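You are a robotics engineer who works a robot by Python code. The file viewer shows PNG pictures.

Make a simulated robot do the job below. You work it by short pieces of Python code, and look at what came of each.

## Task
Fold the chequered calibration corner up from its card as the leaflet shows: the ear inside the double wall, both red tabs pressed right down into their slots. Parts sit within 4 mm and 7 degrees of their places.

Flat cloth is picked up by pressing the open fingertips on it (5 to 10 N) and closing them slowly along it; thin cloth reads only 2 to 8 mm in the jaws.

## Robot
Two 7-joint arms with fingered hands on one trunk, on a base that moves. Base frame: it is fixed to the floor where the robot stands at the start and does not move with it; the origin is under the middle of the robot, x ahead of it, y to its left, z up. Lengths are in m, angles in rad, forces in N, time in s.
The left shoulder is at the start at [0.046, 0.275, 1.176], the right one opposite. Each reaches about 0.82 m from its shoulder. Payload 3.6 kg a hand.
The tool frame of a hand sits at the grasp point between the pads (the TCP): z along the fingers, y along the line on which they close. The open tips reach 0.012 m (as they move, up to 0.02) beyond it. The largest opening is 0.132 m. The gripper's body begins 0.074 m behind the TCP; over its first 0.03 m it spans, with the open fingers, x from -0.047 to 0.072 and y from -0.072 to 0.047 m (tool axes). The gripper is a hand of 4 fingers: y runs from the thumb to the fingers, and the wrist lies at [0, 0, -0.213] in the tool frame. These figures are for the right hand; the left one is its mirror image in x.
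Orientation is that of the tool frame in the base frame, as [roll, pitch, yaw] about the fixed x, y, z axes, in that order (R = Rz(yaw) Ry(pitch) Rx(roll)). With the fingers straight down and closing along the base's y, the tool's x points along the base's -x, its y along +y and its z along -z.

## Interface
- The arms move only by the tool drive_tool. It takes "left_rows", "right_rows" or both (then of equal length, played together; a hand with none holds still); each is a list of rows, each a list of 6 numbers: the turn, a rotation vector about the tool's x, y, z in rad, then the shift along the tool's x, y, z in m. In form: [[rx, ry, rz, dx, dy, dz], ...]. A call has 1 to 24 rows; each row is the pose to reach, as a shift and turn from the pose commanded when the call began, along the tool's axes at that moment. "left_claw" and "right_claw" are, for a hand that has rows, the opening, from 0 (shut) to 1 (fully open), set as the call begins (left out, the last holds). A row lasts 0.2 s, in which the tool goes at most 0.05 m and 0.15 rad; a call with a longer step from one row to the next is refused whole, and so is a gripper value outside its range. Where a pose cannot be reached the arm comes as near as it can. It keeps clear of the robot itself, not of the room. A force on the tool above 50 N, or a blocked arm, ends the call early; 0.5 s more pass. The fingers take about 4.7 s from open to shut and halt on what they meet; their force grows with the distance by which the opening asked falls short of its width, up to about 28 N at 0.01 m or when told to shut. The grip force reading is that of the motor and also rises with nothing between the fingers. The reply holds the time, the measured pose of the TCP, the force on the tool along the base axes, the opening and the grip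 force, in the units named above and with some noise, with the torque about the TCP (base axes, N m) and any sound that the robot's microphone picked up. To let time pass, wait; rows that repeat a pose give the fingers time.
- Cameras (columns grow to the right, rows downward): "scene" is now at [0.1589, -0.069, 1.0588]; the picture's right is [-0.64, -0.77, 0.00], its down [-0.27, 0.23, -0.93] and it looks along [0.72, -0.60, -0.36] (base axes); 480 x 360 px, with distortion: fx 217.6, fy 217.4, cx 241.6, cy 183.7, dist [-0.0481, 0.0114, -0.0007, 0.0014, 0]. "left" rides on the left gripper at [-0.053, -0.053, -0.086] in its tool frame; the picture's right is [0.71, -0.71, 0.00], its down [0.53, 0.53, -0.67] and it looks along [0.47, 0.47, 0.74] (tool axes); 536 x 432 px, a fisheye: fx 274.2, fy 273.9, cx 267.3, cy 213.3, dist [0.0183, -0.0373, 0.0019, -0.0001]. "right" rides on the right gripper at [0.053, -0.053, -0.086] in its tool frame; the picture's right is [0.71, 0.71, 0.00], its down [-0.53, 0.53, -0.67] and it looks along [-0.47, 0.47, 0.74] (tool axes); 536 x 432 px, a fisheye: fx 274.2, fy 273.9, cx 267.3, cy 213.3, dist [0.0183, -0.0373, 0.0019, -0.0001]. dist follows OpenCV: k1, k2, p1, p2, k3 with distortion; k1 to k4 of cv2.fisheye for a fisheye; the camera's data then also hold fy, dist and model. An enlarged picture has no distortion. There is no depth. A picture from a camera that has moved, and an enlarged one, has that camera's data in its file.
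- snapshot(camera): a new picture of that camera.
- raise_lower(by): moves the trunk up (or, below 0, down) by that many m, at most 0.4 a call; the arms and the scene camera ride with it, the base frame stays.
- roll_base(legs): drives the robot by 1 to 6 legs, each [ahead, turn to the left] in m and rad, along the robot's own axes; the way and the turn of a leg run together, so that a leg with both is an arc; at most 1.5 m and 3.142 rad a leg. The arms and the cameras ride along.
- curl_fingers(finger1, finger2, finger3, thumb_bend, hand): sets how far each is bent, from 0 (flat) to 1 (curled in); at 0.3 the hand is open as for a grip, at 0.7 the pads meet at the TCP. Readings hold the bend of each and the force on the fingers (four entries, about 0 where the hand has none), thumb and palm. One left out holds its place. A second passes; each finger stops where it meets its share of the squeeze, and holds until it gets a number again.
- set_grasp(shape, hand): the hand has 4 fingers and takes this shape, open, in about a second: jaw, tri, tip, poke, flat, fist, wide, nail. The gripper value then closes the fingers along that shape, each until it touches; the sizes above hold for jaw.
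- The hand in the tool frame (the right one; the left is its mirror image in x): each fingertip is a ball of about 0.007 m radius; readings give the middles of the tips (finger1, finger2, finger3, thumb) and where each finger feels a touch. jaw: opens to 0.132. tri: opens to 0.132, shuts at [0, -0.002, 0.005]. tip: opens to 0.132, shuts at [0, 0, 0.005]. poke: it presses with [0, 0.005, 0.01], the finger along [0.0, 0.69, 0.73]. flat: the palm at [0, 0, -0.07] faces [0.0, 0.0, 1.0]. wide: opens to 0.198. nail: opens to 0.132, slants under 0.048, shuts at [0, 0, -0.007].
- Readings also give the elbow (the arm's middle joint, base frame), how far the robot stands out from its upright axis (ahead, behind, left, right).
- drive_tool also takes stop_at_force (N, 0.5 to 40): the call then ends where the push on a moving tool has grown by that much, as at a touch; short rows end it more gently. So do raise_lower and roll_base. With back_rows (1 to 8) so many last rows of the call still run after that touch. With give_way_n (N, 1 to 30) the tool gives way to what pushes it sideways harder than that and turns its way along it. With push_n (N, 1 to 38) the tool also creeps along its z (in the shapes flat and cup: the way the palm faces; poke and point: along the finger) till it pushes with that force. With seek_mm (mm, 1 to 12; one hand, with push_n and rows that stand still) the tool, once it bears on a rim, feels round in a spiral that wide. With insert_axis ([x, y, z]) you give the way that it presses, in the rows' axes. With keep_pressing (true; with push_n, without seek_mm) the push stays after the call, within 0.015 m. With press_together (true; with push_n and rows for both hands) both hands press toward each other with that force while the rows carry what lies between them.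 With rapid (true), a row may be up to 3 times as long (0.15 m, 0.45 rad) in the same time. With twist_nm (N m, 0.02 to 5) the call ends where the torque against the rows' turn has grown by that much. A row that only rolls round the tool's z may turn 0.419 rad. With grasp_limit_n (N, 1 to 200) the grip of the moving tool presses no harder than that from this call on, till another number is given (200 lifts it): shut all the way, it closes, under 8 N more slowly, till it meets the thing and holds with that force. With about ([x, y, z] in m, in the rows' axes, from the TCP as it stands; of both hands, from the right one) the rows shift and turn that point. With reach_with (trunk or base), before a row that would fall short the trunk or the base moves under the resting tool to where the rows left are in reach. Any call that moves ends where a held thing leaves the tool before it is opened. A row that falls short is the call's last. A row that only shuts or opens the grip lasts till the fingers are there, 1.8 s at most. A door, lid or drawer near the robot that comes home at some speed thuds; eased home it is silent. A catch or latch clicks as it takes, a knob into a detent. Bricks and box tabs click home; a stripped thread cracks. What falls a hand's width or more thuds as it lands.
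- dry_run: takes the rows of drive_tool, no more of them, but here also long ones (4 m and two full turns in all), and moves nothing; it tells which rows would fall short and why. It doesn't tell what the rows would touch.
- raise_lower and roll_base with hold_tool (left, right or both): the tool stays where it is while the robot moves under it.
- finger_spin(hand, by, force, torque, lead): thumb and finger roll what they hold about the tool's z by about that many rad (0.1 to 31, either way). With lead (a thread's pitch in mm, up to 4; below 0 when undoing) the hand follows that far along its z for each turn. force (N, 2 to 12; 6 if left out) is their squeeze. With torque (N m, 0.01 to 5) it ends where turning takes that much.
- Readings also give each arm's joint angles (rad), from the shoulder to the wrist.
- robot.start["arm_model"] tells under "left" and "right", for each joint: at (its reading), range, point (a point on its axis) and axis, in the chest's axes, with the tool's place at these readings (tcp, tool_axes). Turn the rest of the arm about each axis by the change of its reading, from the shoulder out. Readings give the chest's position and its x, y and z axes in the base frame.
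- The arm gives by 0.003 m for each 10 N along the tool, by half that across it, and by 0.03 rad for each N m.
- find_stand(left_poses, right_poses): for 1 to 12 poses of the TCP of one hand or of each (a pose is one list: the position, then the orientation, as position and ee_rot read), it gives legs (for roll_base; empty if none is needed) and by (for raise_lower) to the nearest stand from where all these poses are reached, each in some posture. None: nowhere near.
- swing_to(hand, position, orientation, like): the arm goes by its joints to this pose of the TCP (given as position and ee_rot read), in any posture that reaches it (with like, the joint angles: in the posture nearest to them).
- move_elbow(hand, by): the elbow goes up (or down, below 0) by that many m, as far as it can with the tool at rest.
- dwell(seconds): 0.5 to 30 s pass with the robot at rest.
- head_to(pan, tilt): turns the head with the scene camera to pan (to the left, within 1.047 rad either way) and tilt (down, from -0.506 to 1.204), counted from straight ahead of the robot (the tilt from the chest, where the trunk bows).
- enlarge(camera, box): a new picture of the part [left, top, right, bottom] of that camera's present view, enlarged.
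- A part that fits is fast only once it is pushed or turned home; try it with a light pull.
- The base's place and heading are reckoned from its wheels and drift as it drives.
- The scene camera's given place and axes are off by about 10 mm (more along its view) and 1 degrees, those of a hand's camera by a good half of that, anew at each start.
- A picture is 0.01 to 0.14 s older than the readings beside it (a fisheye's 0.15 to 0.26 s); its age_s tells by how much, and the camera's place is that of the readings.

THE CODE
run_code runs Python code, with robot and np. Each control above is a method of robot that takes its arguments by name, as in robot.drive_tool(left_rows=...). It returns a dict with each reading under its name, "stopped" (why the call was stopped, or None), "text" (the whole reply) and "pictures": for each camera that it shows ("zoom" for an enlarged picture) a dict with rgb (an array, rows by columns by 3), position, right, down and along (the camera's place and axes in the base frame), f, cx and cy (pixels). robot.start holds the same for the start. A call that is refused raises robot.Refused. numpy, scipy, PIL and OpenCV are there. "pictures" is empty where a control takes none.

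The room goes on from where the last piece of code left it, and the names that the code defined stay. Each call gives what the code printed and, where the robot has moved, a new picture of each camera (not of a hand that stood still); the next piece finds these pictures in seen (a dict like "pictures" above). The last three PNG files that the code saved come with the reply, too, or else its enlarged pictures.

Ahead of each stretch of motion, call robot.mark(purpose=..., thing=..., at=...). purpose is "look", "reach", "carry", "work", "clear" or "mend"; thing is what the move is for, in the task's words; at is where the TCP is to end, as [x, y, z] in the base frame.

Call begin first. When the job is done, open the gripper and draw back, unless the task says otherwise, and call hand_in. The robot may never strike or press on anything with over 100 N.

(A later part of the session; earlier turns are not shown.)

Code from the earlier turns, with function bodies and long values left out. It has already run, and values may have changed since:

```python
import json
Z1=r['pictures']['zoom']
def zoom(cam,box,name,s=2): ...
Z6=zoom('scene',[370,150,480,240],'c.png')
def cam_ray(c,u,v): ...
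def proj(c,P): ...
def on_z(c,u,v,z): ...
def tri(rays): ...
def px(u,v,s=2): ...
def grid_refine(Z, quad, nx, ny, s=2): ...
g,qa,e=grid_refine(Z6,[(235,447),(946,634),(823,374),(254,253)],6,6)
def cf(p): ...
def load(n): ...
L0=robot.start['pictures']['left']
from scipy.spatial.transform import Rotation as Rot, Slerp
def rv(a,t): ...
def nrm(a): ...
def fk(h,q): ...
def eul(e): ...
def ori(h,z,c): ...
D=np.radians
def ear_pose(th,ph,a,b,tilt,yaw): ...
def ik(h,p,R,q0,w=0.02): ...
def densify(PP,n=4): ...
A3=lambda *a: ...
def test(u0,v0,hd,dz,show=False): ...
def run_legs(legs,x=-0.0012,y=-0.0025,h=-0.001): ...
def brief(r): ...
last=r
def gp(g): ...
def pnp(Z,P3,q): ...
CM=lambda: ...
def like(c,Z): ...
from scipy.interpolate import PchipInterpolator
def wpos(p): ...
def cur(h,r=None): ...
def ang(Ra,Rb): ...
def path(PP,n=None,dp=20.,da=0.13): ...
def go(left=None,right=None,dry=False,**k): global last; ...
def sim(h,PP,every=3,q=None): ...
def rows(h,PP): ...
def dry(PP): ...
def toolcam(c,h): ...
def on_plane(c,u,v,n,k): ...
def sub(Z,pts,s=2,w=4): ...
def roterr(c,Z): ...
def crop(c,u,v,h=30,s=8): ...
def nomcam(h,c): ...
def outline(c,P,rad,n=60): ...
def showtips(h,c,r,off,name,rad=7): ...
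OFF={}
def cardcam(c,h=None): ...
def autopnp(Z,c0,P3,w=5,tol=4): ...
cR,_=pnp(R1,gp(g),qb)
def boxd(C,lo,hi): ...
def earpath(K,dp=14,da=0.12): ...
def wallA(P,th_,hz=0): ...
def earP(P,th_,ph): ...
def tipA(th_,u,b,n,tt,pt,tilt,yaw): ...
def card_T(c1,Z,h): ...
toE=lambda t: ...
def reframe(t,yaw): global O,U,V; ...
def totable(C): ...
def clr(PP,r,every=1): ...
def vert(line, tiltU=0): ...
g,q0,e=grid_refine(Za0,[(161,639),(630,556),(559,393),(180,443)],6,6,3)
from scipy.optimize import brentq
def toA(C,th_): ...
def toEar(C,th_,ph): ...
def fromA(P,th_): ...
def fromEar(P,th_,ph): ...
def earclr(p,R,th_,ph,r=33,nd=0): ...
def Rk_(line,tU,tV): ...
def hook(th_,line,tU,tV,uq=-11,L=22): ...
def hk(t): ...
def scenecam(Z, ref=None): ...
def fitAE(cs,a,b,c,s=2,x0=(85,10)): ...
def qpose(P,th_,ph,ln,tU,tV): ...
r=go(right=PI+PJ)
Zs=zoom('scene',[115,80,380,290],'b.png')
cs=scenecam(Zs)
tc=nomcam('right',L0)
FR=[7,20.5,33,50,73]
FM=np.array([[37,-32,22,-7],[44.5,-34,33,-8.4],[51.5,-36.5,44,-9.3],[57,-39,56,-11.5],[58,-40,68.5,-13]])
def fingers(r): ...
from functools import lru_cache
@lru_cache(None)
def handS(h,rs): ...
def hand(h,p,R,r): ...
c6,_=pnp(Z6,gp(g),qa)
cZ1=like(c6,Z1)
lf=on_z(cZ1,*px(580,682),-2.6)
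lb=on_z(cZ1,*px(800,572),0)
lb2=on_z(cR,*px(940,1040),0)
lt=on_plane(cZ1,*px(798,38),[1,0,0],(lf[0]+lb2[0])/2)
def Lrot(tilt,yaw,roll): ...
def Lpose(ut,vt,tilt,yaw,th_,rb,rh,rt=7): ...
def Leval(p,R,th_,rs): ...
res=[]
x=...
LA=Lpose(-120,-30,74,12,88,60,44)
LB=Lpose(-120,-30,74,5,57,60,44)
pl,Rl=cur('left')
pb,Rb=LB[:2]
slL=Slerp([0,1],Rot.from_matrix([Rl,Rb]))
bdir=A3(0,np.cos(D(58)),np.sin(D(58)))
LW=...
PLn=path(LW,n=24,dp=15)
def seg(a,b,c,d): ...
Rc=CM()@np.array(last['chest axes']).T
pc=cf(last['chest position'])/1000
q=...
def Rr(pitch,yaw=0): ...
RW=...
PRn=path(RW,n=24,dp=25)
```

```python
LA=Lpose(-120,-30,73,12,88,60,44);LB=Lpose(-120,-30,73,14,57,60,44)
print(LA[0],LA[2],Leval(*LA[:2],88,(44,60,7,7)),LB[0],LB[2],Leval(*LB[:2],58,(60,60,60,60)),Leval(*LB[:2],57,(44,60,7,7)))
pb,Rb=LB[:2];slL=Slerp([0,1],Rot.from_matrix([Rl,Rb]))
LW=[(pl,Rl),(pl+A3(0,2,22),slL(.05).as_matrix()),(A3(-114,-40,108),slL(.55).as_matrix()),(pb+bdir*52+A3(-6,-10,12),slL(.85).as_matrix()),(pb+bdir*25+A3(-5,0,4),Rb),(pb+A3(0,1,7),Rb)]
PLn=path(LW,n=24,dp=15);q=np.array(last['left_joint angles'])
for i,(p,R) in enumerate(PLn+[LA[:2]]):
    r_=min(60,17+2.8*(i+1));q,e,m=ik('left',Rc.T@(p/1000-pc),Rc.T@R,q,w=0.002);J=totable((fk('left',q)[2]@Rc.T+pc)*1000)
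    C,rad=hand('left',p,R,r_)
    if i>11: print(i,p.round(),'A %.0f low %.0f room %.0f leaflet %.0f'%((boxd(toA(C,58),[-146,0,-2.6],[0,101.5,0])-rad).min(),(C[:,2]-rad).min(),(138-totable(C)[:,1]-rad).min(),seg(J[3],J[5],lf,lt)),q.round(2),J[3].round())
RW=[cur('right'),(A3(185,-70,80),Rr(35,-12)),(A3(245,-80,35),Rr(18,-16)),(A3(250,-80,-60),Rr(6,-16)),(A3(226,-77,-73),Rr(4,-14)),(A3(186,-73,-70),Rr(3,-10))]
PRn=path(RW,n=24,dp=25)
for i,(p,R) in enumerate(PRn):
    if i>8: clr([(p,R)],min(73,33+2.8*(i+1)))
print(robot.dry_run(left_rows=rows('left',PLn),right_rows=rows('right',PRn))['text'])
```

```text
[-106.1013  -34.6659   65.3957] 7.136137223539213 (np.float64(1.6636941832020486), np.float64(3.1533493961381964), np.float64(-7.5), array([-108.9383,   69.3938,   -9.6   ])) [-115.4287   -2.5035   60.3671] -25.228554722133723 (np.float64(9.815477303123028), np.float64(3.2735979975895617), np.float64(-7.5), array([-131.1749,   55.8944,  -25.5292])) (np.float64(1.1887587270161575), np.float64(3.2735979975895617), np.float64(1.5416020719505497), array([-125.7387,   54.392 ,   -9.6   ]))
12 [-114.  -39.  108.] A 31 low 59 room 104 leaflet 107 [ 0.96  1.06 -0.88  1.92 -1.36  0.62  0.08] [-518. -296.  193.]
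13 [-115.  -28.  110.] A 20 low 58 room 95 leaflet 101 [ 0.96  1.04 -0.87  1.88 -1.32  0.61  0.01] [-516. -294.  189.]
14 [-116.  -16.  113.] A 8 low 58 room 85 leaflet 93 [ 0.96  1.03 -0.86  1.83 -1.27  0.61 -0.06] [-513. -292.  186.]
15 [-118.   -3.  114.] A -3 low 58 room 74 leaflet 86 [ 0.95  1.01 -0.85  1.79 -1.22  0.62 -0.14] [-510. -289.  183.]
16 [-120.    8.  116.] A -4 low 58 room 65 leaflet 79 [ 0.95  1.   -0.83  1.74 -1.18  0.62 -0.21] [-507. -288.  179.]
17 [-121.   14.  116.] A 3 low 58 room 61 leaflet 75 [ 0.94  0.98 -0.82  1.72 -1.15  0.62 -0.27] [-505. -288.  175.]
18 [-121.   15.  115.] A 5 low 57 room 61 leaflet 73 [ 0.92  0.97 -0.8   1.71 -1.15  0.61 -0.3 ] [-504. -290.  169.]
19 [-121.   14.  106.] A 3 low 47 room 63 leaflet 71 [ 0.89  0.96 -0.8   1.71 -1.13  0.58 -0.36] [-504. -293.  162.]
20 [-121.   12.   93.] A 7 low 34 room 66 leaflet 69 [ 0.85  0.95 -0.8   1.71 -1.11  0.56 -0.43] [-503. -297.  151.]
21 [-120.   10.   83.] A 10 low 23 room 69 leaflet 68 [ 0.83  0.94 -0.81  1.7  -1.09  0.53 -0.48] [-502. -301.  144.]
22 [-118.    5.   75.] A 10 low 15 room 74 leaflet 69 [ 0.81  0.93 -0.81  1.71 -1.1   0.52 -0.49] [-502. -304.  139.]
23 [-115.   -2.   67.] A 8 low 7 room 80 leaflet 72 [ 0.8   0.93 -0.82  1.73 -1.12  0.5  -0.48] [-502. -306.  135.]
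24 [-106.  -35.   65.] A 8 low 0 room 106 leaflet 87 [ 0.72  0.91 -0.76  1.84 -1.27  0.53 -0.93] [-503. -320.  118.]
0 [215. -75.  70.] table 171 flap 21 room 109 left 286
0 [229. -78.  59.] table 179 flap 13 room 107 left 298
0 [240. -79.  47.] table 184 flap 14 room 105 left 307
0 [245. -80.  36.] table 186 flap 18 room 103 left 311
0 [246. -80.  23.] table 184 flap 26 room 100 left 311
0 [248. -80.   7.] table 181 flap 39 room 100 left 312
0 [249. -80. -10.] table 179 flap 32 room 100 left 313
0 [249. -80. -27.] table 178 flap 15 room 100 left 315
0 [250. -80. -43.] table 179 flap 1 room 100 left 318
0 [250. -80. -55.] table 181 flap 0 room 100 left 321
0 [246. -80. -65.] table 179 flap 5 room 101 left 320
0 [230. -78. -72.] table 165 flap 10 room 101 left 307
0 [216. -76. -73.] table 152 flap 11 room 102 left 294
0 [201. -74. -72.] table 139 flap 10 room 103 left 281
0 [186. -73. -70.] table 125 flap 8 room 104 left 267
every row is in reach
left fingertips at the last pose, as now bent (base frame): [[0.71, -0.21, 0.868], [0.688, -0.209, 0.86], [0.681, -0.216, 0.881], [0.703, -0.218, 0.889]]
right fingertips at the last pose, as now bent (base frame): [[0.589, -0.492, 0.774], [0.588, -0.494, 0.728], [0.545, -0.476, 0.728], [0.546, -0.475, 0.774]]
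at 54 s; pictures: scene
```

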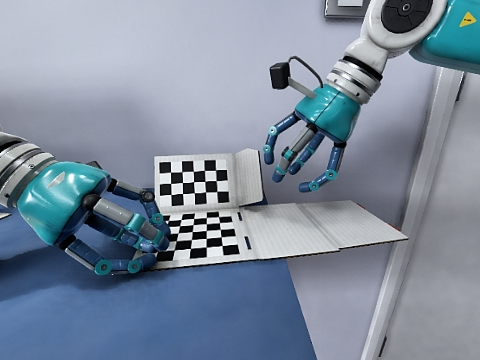

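```python
LW=[(pl,Rl),(pl+A3(0,2,24),slL(.05).as_matrix()),(A3(-112,-42,119),slL(.55).as_matrix()),(pb+bdir*52+A3(-4,-8,25),slL(.85).as_matrix()),(pb+bdir*27+A3(-4,2,4),Rb),(pb+A3(0,1,8),Rb)]
PLn=path(LW,n=24,dp=15)
RW=[cur('right'),(A3(188,-70,85),Rr(35,-12)),(A3(253,-82,38),Rr(18,-17)),(A3(261,-84,-60),Rr(6,-18)),(A3(232,-78,-75),Rr(4,-14)),(A3(186,-73,-71),Rr(3,-10))]
PRn=path(RW,n=24,dp=25)
mA=[];mF=[]
for i in range(24):
    C,rad=hand('left',*PLn[i],min(60,17+2.8*(i+1)));mA.append((boxd(toA(C,58),[-146,0,-2.6],[0,101.5,0])-rad).min())
    C,rad=hand('right',*PRn[i],min(73,33+2.8*(i+1)));mF.append((boxd(C,[0,-145,-4],[218,1,1])-rad).min())
print(np.round(mA),np.round(mF))
PLc=[(p+A3(1,0,12*min(1,(i+1)/2)),R) for i,(p,R) in enumerate(PLn)]
t=robot.dry_run(left_rows=rows('left',PLc),right_rows=rows('right',PRn))['text'];print(t)
assert t.startswith('every') and min(mA)>5 and min(mF)>6
robot.mark(purpose='reach',thing='long flap (double wall) and back wall',at=wpos(PRn[-1][0]).tolist())
r=go(left=PLc,right=PRn,left_claw=0.8,right_claw=1.0);print(PLn[-1][0],r['left_fingertips'],r['left_bend'],totable(cf(r['left_elbow'])),r['right_joint angles'])
Zs=zoom('scene',[30,80,380,320],'b.png')
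```

```text
[89. 94. 93. 90. 88. 84. 79. 74. 67. 60. 52. 44. 34. 21.  8.  6. 12. 14. 10.  4.  8. 12. 11.  7.] [48. 48. 48. 47. 46. 45. 43. 41. 34. 24. 20. 22. 25. 33. 45. 28. 14.  9. 11. 10. 13. 13. 12.  9.]
every row is in reach
left fingertips at the last pose, as now bent (base frame): [[0.71, -0.212, 0.881], [0.688, -0.21, 0.873], [0.681, -0.217, 0.894], [0.703, -0.219, 0.902]]
right fingertips at the last pose, as now bent (base frame): [[0.589, -0.492, 0.774], [0.588, -0.494, 0.727], [0.545, -0.476, 0.727], [0.546, -0.475, 0.773]]
Traceback (most recent call last):
  File "code55", line 12, in <module>
    assert t.startswith('every') and min(mA)>5 and min(mF)>6
           ^^^^^^^^^^^^^^^^^^^^^^^^^^^^^^^^^^^^^^^^^^^^^^^^^
AssertionError
at 54 s; pictures: scene
```

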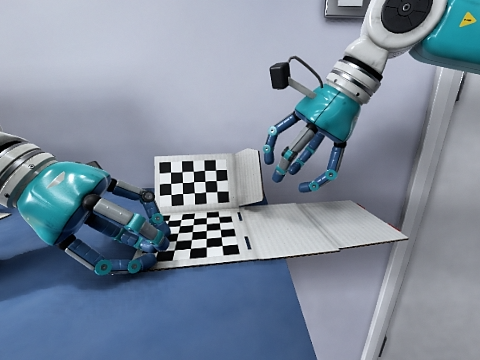

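```python
import re
def cmd_offset(h):
    t=robot.dry_run(**{h+'_rows':[[0,0,0,0,0,0]]})['text'];T=np.array(json.loads(re.search(h+r' fingertips at the last pose.*?: (\[\[.*\]\])',t).group(1)))
    p,R=cur(h);return cf(T.mean(0))-(p+R@np.mean(last[h+'_fingertips'],0)*1000)
offL=cmd_offset('left');print(offL)
LW[2]=(A3(-112,-42,122),slL(.55).as_matrix());LW[3]=(pb+bdir*52+A3(-4,-3,25),slL(.87).as_matrix())
PLn=path(LW,n=24,dp=15);mA=[]
for i in range(24):
    C,rad=hand('left',*PLn[i],min(60,17+2.8*(i+1)));mA.append((boxd(toA(C,58),[-146,0,-2.6],[0,101.5,0])-rad).min())
print(np.round(mA))
PLc=[(p-offL*min(1,(i+1)/2),R) for i,(p,R) in enumerate(PLn)]
t=robot.dry_run(left_rows=rows('left',PLc),right_rows=rows('right',PRn))['text']
assert t.startswith('every') and min(mA)>5
robot.mark(purpose='reach',thing='long flap (double wall) and back wall',at=wpos(PRn[-1][0]).tolist())
r=go(left=PLc,right=PRn,left_claw=0.8,right_claw=1.0);print(PLn[-1][0],r['left_fingertips'],r['left_bend'],totable(cf(r['left_elbow'])),r['right_joint angles'])
Zs=zoom('scene',[30,80,380,320],'b.png')
```

```text
[ -1.5212  -0.8248 -12.6421]
[89. 94. 93. 91. 88. 85. 81. 75. 69. 61. 54. 44. 33. 20.  7.  8. 15. 18. 14.  8.  9. 11. 11.  7.]
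t 59.5 stopped None
left uvz [-115.7   -1.7   68.7] F [-0.2, 0.1, 1.0] w 0.1077 ff [0.0, 0.0, 0.0, 0.0, 0.0, 0.0]
right uvz [186.  -69.8 -72.9] F [-0.1, -0.7, -0.3] w 0.1316 ff [0.0, 0.1, 0.0, 0.0, 0.0, 0.0]
  > left joints allow a turn about the tool's z of: [2.618, -5.236]
  > right joints allow a turn about the tool's z of: [6.109, -0.349]
[-115.4287   -1.5035   68.3671] [[-0.0594, 0.0002, 0.0053], [0.0004, 0.0599, 0.0045], [0.059, -0.0006, 0.0059], [0.0001, -0.0592, 0.0059]] [0.38, 0.38, 0.38, 0.37] [-498.8115 -308.6584  122.7   ] [0.536, 0.541, -0.342, 0.963, -0.911, 1.421, -2.581]
at 60 s; pictures: scene, right, left, b.png
```

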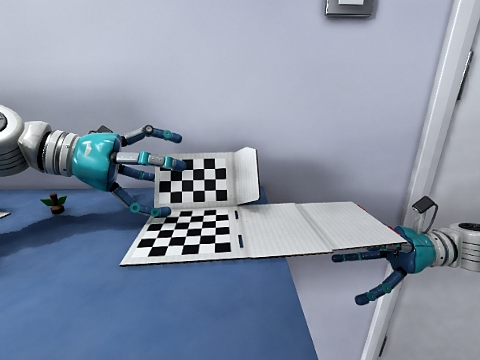

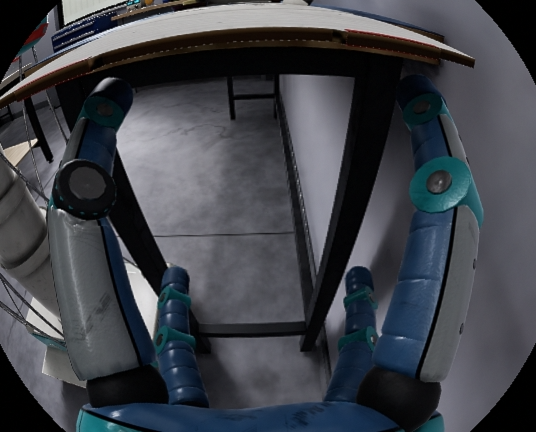

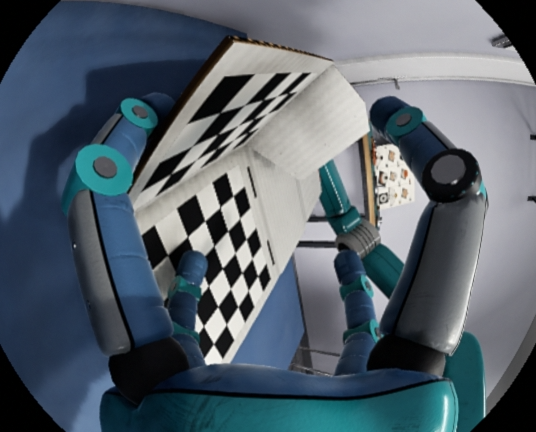

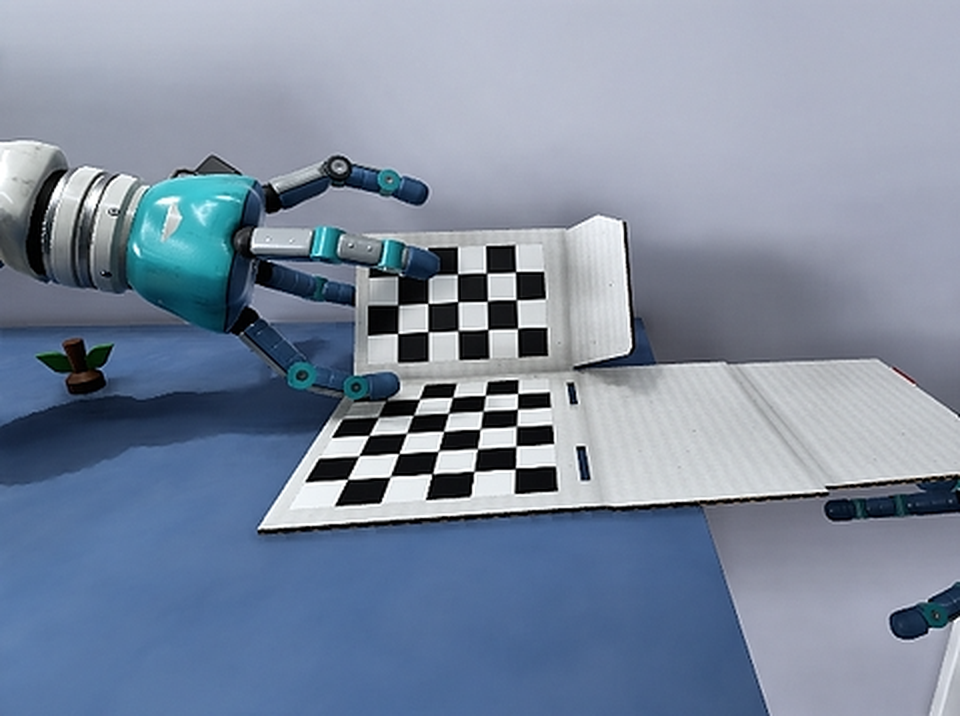

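```python
Zl=zoom('left',[130,30,380,340],'a.png')
Zs4=zoom('scene',[110,140,295,280],'b.png',3)
```

```text
at 60 s; pictures: a.png, b.png
```

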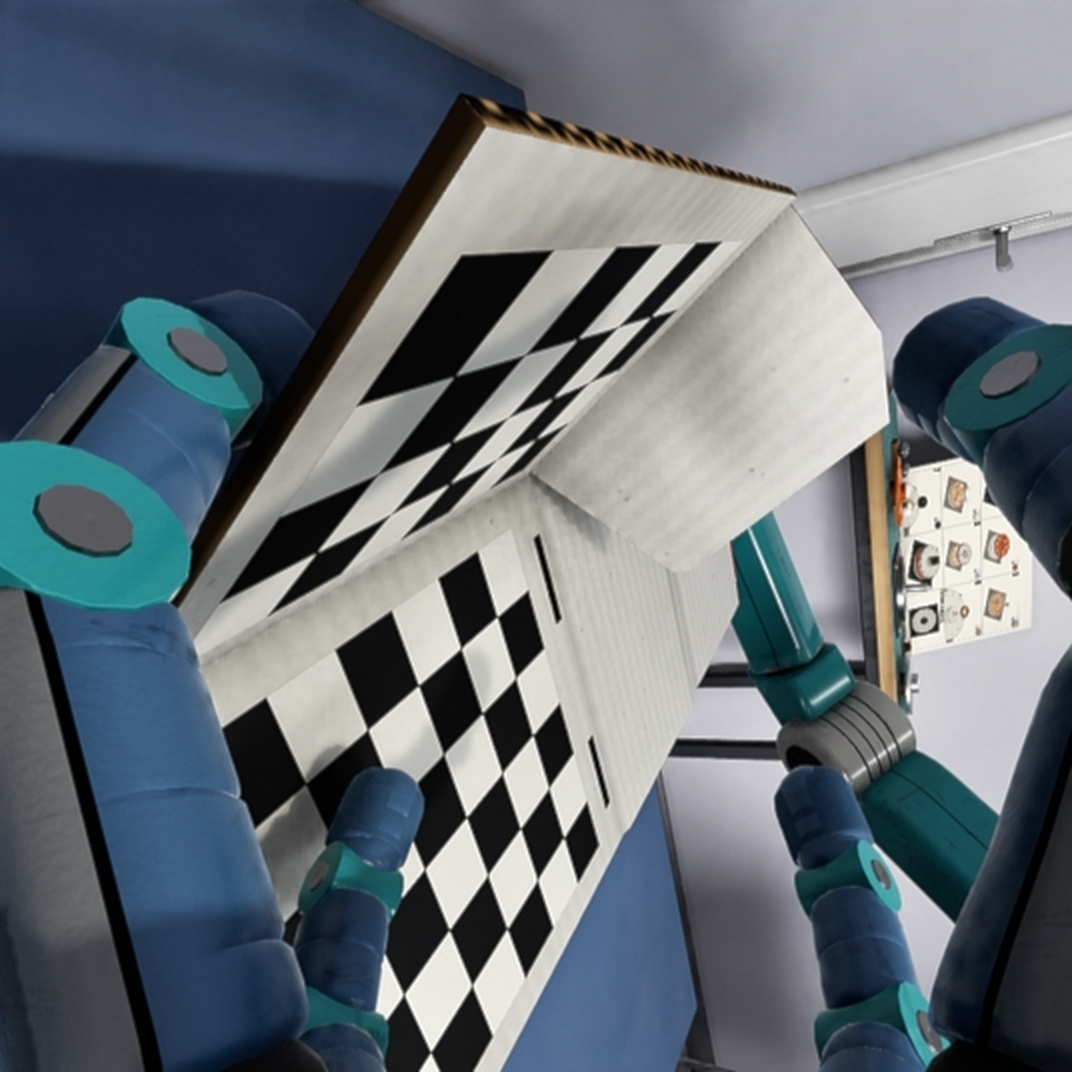

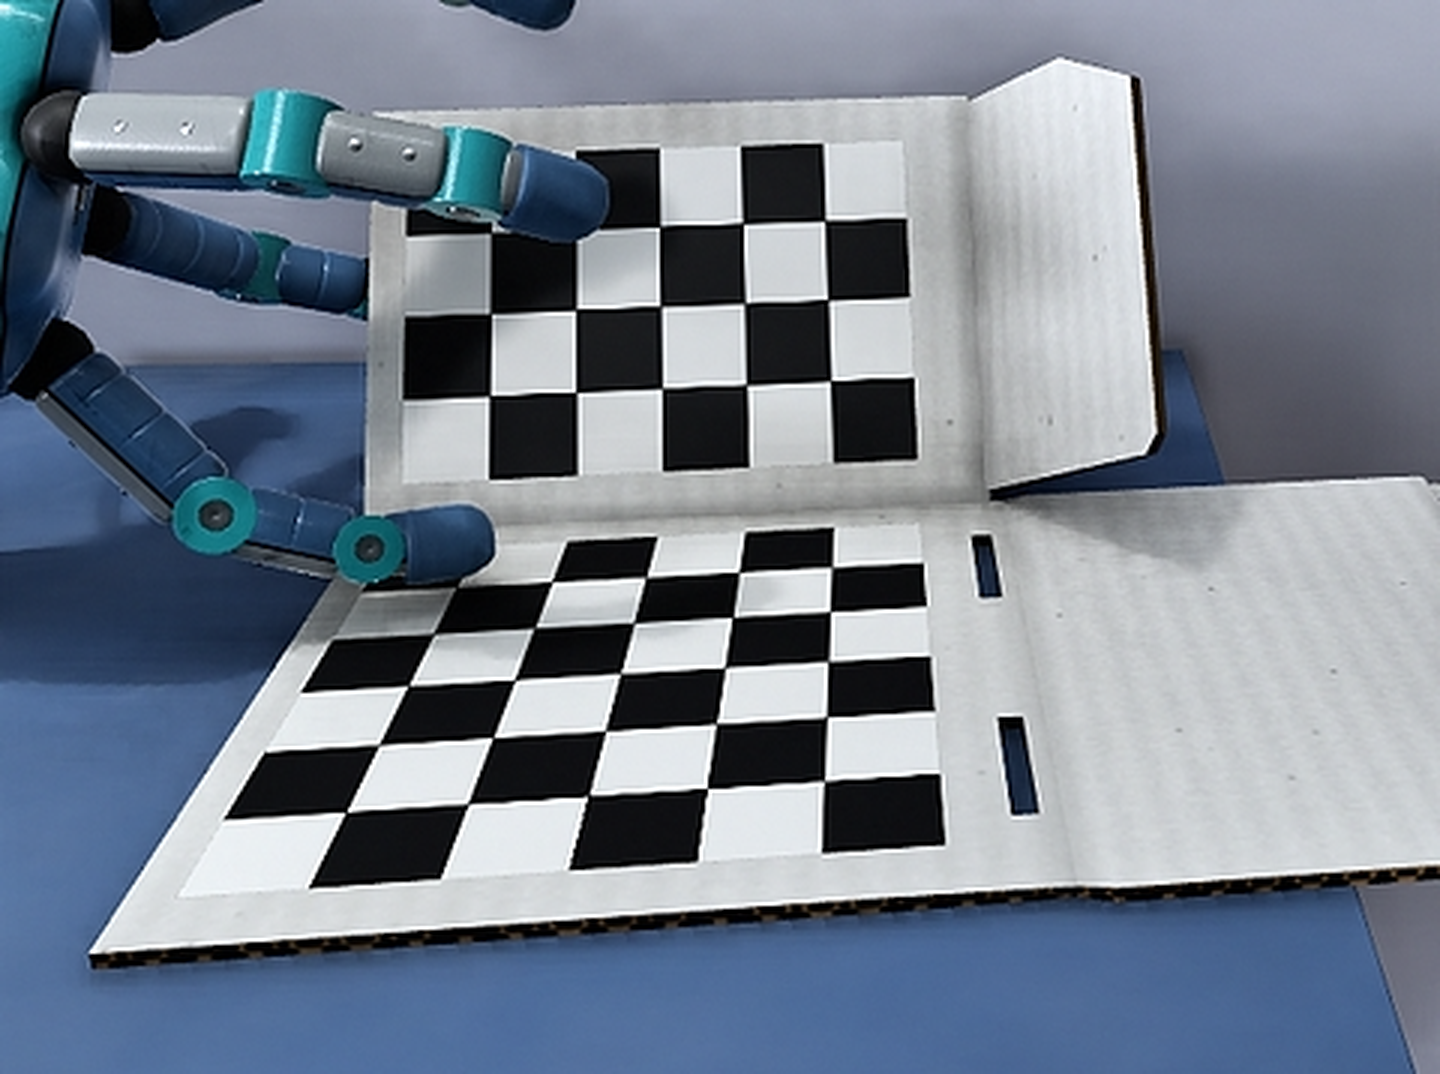

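```python
g,qs,e=grid_refine(Zs4,[(177,898),(946,844),(920,523),(384,550)],6,6,3);print(e)
cS4,e=pnp(Zs4,gp(g),qs);print(e)
def relT(c_new,c_pred):
    M=lambda c:np.array([c['right'],c['down'],c['along']]);Rr_=M(c_pred).T@M(c_new);return np.degrees(Rot.from_matrix(Rr_).as_rotvec()),c_pred['position']-Rr_@c_new['position']
print('scene',relT(cS4,scenecam(Zs4)))
gL=np.float32([[1,5],[2,5],[3,5],[4,5],[5,5],[3,4],[4,4],[5,4],[3,3],[4,3],[5,3],[2,2],[3,2],[4,2],[5,2],[2,1],[3,1],[4,1],[5,1]])
qL=sub(Zl,[(306,783),(369,730),(419,686),(462,649),(498,618),(445,755),(484,713),(517,678),(469,818),(504,773),(535,735),(451,931),(490,876),(523,829),(551,788),(473,984),(509,927),(540,881),(565,839)])
cLn,e=pnp(Zl,gp(gL),qL);print(e,'left',relT(cLn,cardcam(Zl,'left')))
fitAE(cS4,(374,114),(972,95),(1130,75),3,(58,60))
```

```text
0.57237244
0.4991122077439627
scene (array([-0.1132,  0.1174, -3.2584]), array([-2.9222,  2.3913,  0.0508]))
0.19220670953137642 left (array([ 0.1094,  0.0486, -3.88  ]), array([-4.8833,  1.581 , -1.061 ]))
[58.3929 61.0274] [-0.01   -0.5547 -0.143   0.1354  0.1173 -0.633 ]
at 60 s; pictures: none, as the robot has not moved
```

```python
reframe([-3.3,2.2,0],-3.4)
LB=Lpose(-120,-30,72,15,57,60,44);pb,Rb=LB[:2]
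robot.mark(purpose='reach',thing='base panel of the card',at=wpos(pb).tolist())
r=go(left=path([cur('left'),(pb+A3(0,0,3),Rb),(pb+A3(0,0,-8),Rb)],dp=4.5));print(pb,r['left_fingertips'])
robot.mark(purpose='reach',thing='back wall',at=wpos(pb).tolist())
last=r=robot.curl_fingers(hand='left',finger1=0.476,finger3=0.85,thumb_bend=0.85);brief(r);print(r['left_fingertips'],r['left_bend'])
Zs=zoom('scene',[30,80,380,320],'b.png')
```

```text
t 61.0 stopped None
left uvz [-115.5   -3.2   55.6] F [-1.1, 2.2, 8.8] w 0.1033 ff [0.1, 8.3, 0.0, 0.0, 0.0, 0.0]
right uvz [193.3 -61.2 -72.6] F [-0.9, 0.6, 0.2] w 0.1316 ff [0.0, 0.0, 0.0, 0.1, 0.1, 0.0]
  > left_touch: [-, [-0.0025, 0.0663, -0.009], -, -]
  > left joints allow a turn about the tool's z of: [2.443, -5.236]
[-114.9602   -2.3062   60.2227] [[-0.0594, 0.0002, 0.0053], [-0.0003, 0.0527, 0.0061], [0.059, -0.0006, 0.0059], [0.0001, -0.0592, 0.0059]]
t 62.3 stopped None
left uvz [-115.4   -3.    55.9] F [-0.6, 1.6, 8.0] w 0.0336 ff [0.1, 8.6, 0.0, 0.0, 0.0, 0.0]
right uvz [193.2 -61.2 -72.5] F [0.5, 0.0, 0.5] w 0.1316 ff [0.1, 0.0, 0.1, 0.0, 0.0, 0.0]
  > left_mean force: [-0.98, 2.34, 8.43]
  > left_touch: [-, [-0.004, 0.0595, 0.0065], -, -]
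  > right_mean force: [0.01, 0.05, -0.05]
[[-0.0452, 0.0005, 0.0049], [0.0004, 0.0544, 0.0058], [0.009, -0.0004, -0.0027], [0.0002, 0.0113, -0.0098]] [0.47, 0.41, 0.72, 0.82]
at 62 s; pictures: scene, left, b.png
```

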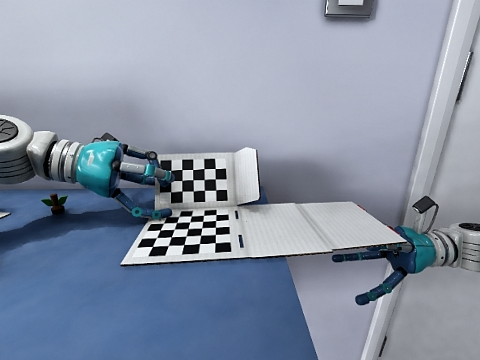

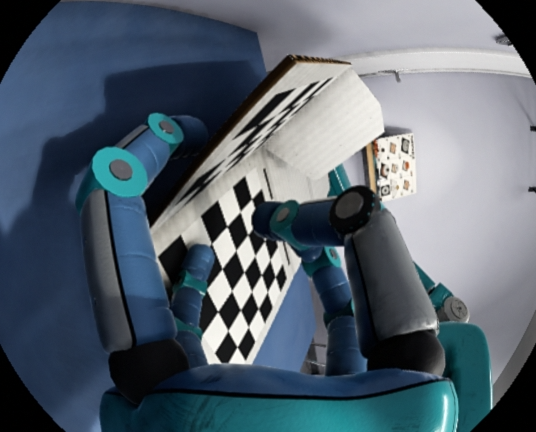

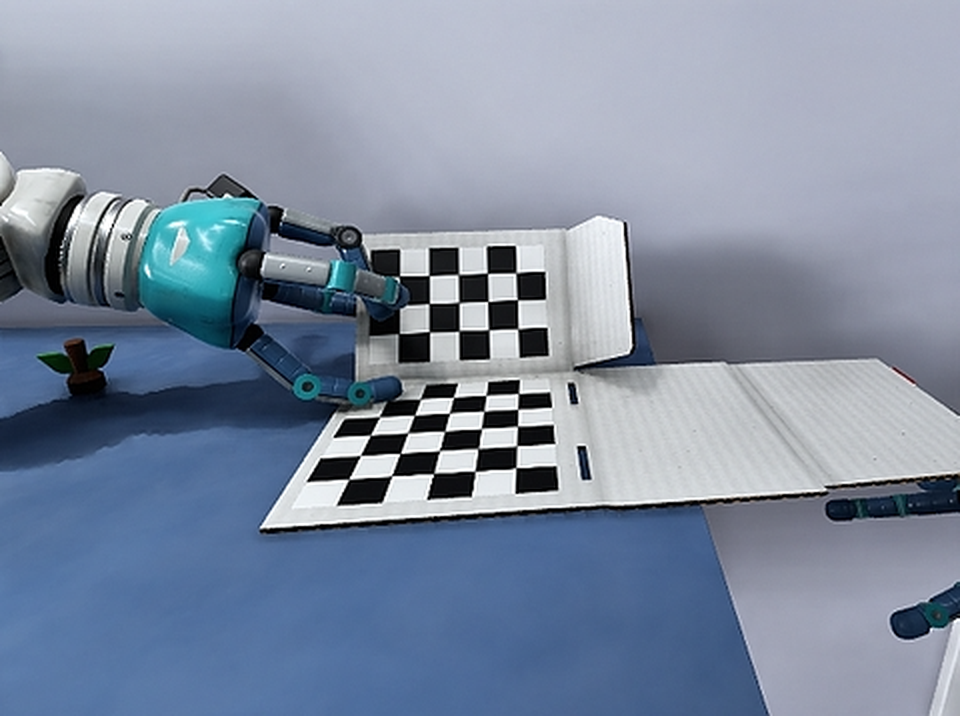

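```python
def flap(b,p1,p2):
    e=lambda a:np.array([np.cos(D(a)),np.sin(D(a))]);h0=np.array([3.8,-1.3]);h1=h0+102.4*e(b);h2=h1+7.5*e(b+p1);return h0,h1,h2,h2+102.3*e(b+p1+p2)
def ctip(b,psi,rho):
    h2=flap(b,psi/2,psi/2)[2];a=D(b+psi);return h2+rho*np.array([np.cos(a),np.sin(a)])+8.3*np.array([np.sin(a),-np.cos(a)])
def fpose(b,psi,rho,pitch,r=73,yaw=0,vc=-72):
    t=ctip(b,psi,rho);R=Rr(pitch,yaw);return A3(t[0],vc,t[1])-R@A3(r/2,-r/2,5),R
def segd(C,a,b):
    P=C[:,[0,2]];t=np.clip((P-a)@(b-a)/((b-a)@(b-a)),0,1);return np.linalg.norm(P-(a+t[:,None]*(b-a)),axis=1)
def fclr(p,R,b,psi,r):
    C,rad=hand('right',p,R,r);h=flap(b,psi/2,psi/2)
    f=lambda d:[round(float(d[i*12:(i+1)*12].min())) for i in range(4)]+[round(float(d[48:].min()))]
    return f(segd(C,h[0],h[1])-rad-1.3),f(segd(C,h[2],h[3])-rad-1.3)
KF=np.array([(0,0,62,3,73,-5),(20,14,61,4,73,-3),(45,28,60,7,73,-1),(70,42,60,16,73,0),(86,54,60,29,73,0)],float);fF=PchipInterpolator(np.arange(5),KF)
for t in np.arange(0,4.1,.5): k_=fF(t);print(k_.round(),fpose(*k_)[0].round(),fclr(*fpose(*k_),k_[0],k_[1],73))
p0,R0r=fpose(*KF[0])
P1=path([cur('right'),(p0+A3(0,0,-5),R0r)]+[fpose(*fF(t)) for t in np.linspace(0,4,25)],n=24,dp=14)
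clr(P1,73,4);dry(P1)
```

```text
[ 0.  0. 62.  3. 73. -5.] [183. -73. -61.] ([66, 128, 123, 57, 144], [0, 83, 81, 0, 38])
[ 9.  7. 62.  3. 73. -4.] [181. -73. -25.] ([65, 112, 108, 58, 142], [1, 94, 92, -1, 40])
[20. 14. 61.  4. 73. -3.] [170. -72.  13.] ([63, 94, 90, 58, 136], [2, 91, 88, -2, 46])
[32. 21. 60.  5. 73. -2.] [148. -72.  51.] ([61, 72, 70, 59, 125], [1, 72, 70, -1, 57])
[45. 28. 60.  7. 73. -1.] [117. -72.  82.] ([60, 51, 50, 59, 110], [1, 53, 52, -1, 70])
[58. 35. 60. 11. 73. -0.] [ 79. -72. 104.] ([60, 32, 31, 60, 93], [0, 39, 39, 0, 82])
[70. 42. 60. 16. 73.  0.] [ 43. -72. 113.] ([59, 16, 16, 59, 78], [0, 34, 34, 0, 76])
[79. 48. 60. 22. 73.  0.] [ 16. -72. 113.] ([56, 6, 6, 56, 67], [0, 32, 32, 0, 66])
[86. 54. 60. 29. 73.  0.] [ -3. -72. 110.] ([54, 1, 1, 54, 61], [0, 32, 32, 0, 60])
0 [184. -72. -68.] table 117 flap 6 room 114 left 282
4 [180. -73. -17.] table 117 flap 15 room 115 left 267
8 [162. -72.  31.] table 99 flap -7 room 115 left 246
12 [129. -72.  72.] table 70 flap 12 room 114 left 218
16 [ 86. -72. 101.] table 55 flap 41 room 115 left 181
20 [ 36. -72. 114.] table 58 flap 55 room 119 left 137
23 [ -3. -72. 110.] table 58 flap 54 room 124 left 99
24 every row is in reach
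at 62 s; pictures: scene
```

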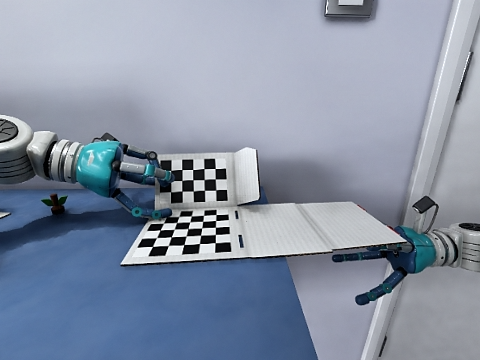

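```python
pl,Rl=cur('left');PL=[(pl+A3(-0.4,0,-2.5)*min(1,(i+1)/3),Rl) for i in range(20)]
robot.mark(purpose='work',thing='side wall (double wall)',at=wpos(P1[-1][0]).tolist())
r=go(left=PL,right=P1[:20]);print(r['right_joint angles'],r['left_fingertips'])
Zs=zoom('scene',[80,20,400,290],'b.png')
Zl=zoom('left',[130,30,430,340],'a.png')
```

```text
t 67.5 stopped None
left uvz [-114.6   -1.6   55.4] F [-1.9, 2.2, 12.0] w 0.0368 ff [0.1, 11.6, 0.0, 0.0, 0.1, 0.0]
right uvz [ 48.9 -75.6 112.4] F [-0.1, -0.6, 0.2] w 0.1315 ff [0.1, 0.1, 0.0, 0.1, 0.6, 0.0]
  > left_touch: [-, [-0.0027, 0.065, -0.0092], -, -]
  > right_touch: [-, -, -, [0.0036, -0.0784, 0.0106]]
  > left joints allow a turn about the tool's z of: [2.443, -5.236]
  > right joints allow a turn about the tool's z of: [6.283, -1.222]
[0.784, 0.663, -0.529, 1.66, -1.145, 1.054, -1.789] [[-0.0452, 0.0005, 0.0049], [0.0, 0.0525, 0.0055], [-0.0008, 0.0004, -0.0048], [0.0002, 0.0151, -0.0166]]
at 68 s; pictures: scene, right, left, b.png, a.png
```

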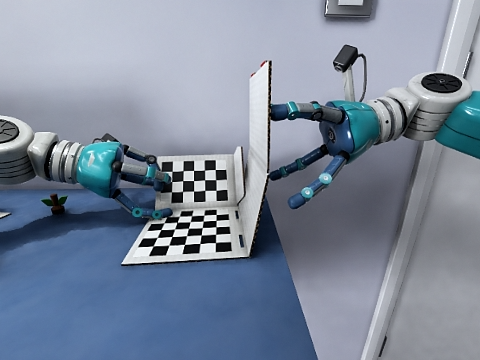

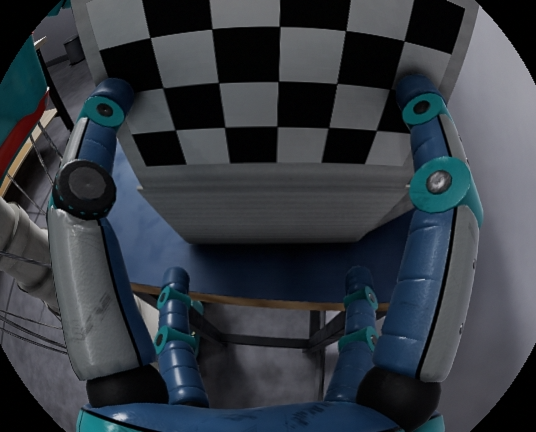

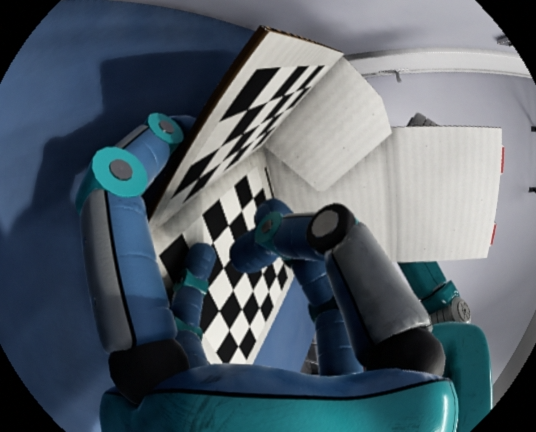

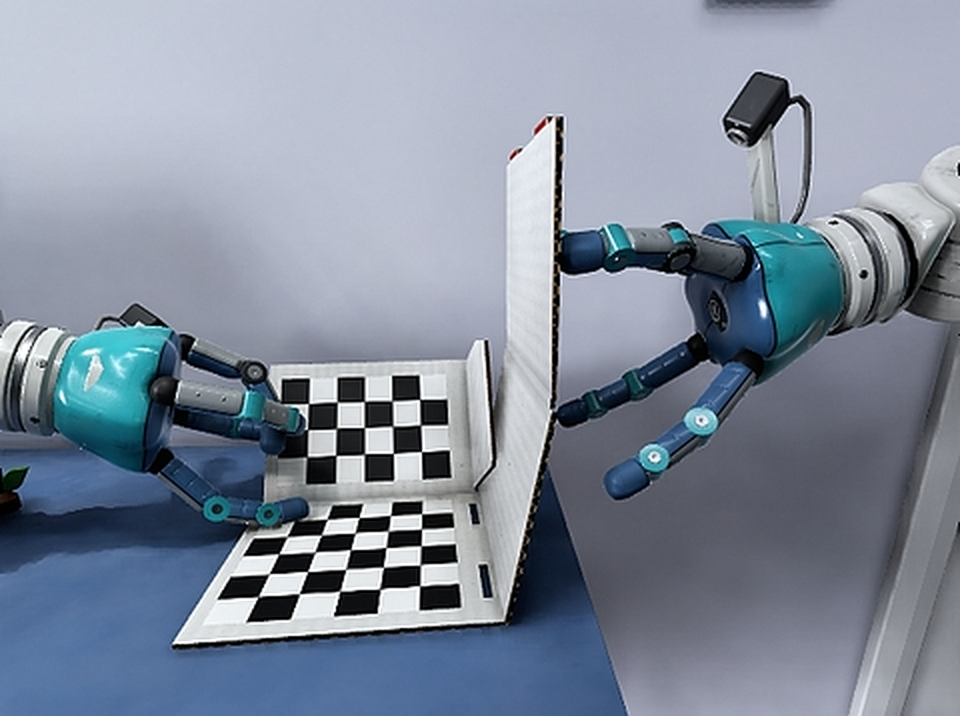

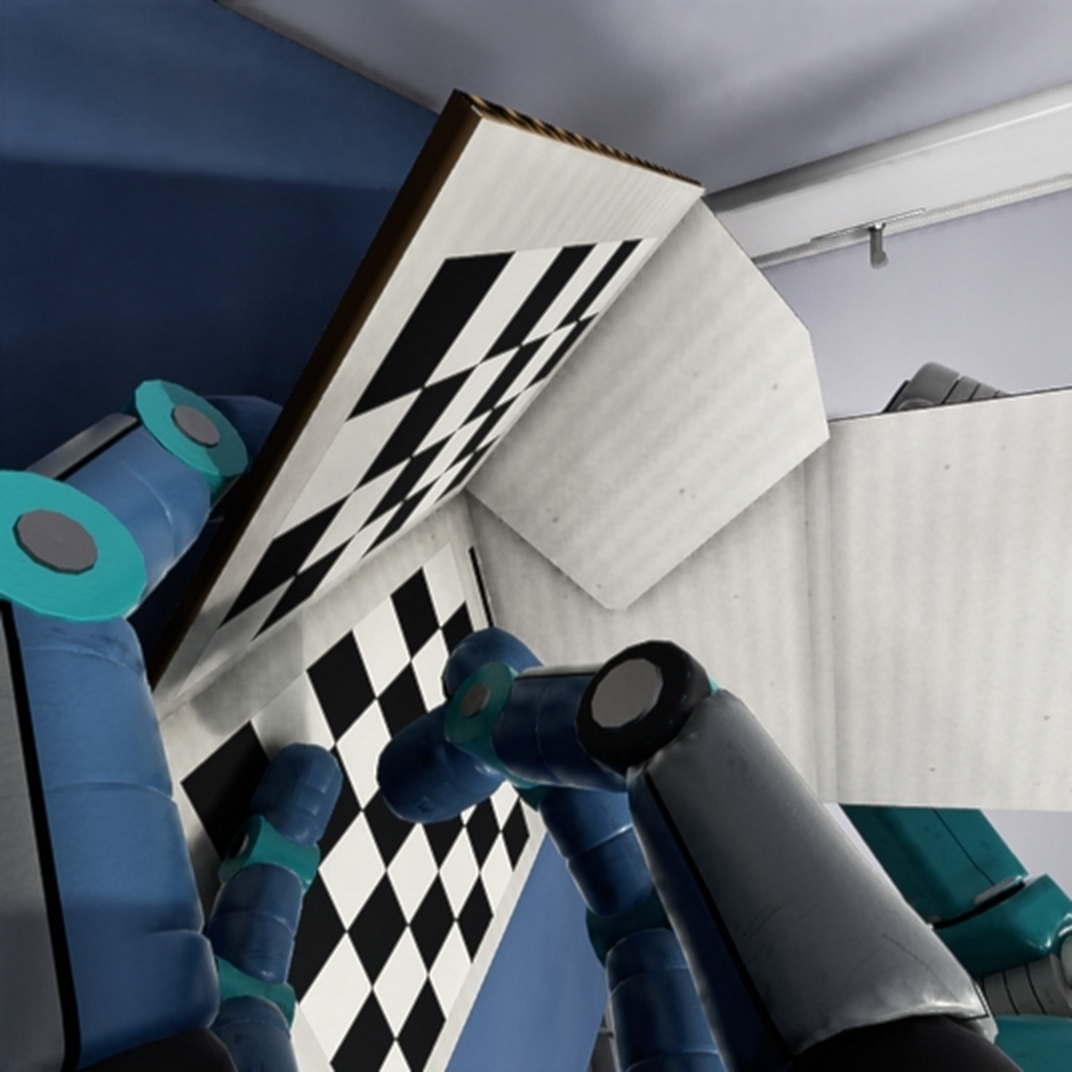

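```python
REF=(cS4,Zs4);cs=scenecam(Zs,REF)
print(proj(cs,[[-146,-144,0],[3.8,-144,0]])*2+.5)
print('B top near',on_plane(cs,*px(552,417),[0,1,0],-145),'C end near',on_plane(cs,*px(560,116),[0,1,0],-139.5))
pl,Rl=cur('left');tips=[pl+Rl@np.array(t)*1000 for t in last['left_fingertips']];print(np.round(tips,1),np.degrees(np.arccos(-Rl[2,2])),toA(tips[0],57.5))
def Leval2(p,R,th_,rs):
    C,rad=hand('left',p,R,rs);dA=boxd(toA(C,th_),[-146,0,-2.6],[0,101.5,0])-rad
    return [round(float(dA[a:b].min()),1) for a,b in((0,9),(9,12),(12,24),(24,36),(36,48),(48,100))],toA(C[11],th_).round(1)
for tl,yw in[(72,15),(69,15),(69,12),(67,12)]:
    a=Lpose(tips[1][0],tips[1][1]-3,tl,yw,88,52.5,46.5);print(tl,yw,a[0].round(1),round(a[2],1),Leval2(*a[:2],88,(46.5,52.5,7,7)),[(a[0]+a[1]@np.array(t)*1000).round().tolist() for t in last['left_fingertips'][2:]])
```

```text
[[168.574  646.1765]
 [507.9273 622.0959]]
B top near [  21.356  -145.       98.5952] C end near [  22.2115 -139.5     206.925 ]
[[-126.7   37.1   35. ]
 [-117.7  -25.9    8.6]
 [-119.3   -2.4   56.2]
 [-132.1  -13.3   47.6]] 72.06237021832338 [-126.6633   49.9182  -14.3132]
72 15 [-104.1  -36.7   57.3] 12.2 ([-2.3, -0.0, 19.4, 34.4, 28.8, 33.5], array([-108.3,   65.4,   -9.6])) [[-109.0, -37.0, 59.0], [-125.0, -39.0, 48.0]]
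69 15 [-101.4  -36.7   56.5] 13.0 ([-3.6, 0.0, 19.4, 34.4, 28.9, 29.5], array([-105. ,   64.8,   -9.6])) [[-106.0, -37.0, 58.0], [-122.0, -39.0, 49.0]]
69 12 [-101.9  -37.    56.7] 12.3 ([-1.4, -0.0, 19.4, 35.0, 29.4, 27.0], array([-103.3,   64.4,   -9.6])) [[-107.0, -37.0, 58.0], [-123.0, -38.0, 49.0]]
67 12 [-100.2  -37.    56.1] 12.7 ([-1.5, -0.0, 19.4, 35.0, 29.4, 24.4], array([-101.2,   63.8,   -9.6])) [[-105.0, -37.0, 58.0], [-121.0, -38.0, 49.0]]
at 68 s; pictures: none, as the robot has not moved
```

```python
LR=[(pl,Rl)]
for t in np.linspace(0,1,9)[1:]:
    a=Lpose(tips[1][0],tips[1][1]-3*t,72-1*t,15-5*t,52.5+35*t,52.5,45.2+1.3*t);LR.append((a[0]+A3(0,0,tips[1][2]-7),a[1]))
PLr=path(LR,dp=5,da=0.07);print(len(PLr),robot.dry_run(left_rows=rows('left',PLr))['text'].split('\n')[0])
robot.mark(purpose='work',thing='back wall',at=wpos(PLr[-1][0]).tolist())
r=go(left=PLr);print(PLr[-1][0],r['left_fingertips'])
Zs=zoom('scene',[80,20,400,290],'b.png')
Zl=zoom('left',[130,30,430,340],'a.png')
```

```text
10 every row is in reach
t 69.9 stopped None
left uvz [-102.6  -36.7   55.9] F [-0.3, 0.0, 9.1] w 0.037 ff [1.4, 9.7, 0.0, 0.1, 0.0, 0.1]
right uvz [ 49.  -75.6 112.5] F [-1.1, -0.8, 0.0] w 0.1311 ff [0.6, 0.0, 0.1, 0.0, 0.1, 0.0]
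  > left_touch: [[-0.0396, -0.0008, 0.0029], [0.0008, 0.064, -0.0079], -, -]
  > right_touch: [[0.078, -0.0028, 0.0102], -, -, -]
  > left joints allow a turn about the tool's z of: [1.92, -5.934]
[-104.0574  -36.5262   58.9757] [[-0.0464, -0.0006, 0.0046], [-0.0002, 0.0511, 0.0068], [-0.0008, 0.0004, -0.0048], [0.0002, 0.0151, -0.0166]]
at 70 s; pictures: scene, left, b.png, a.png
```

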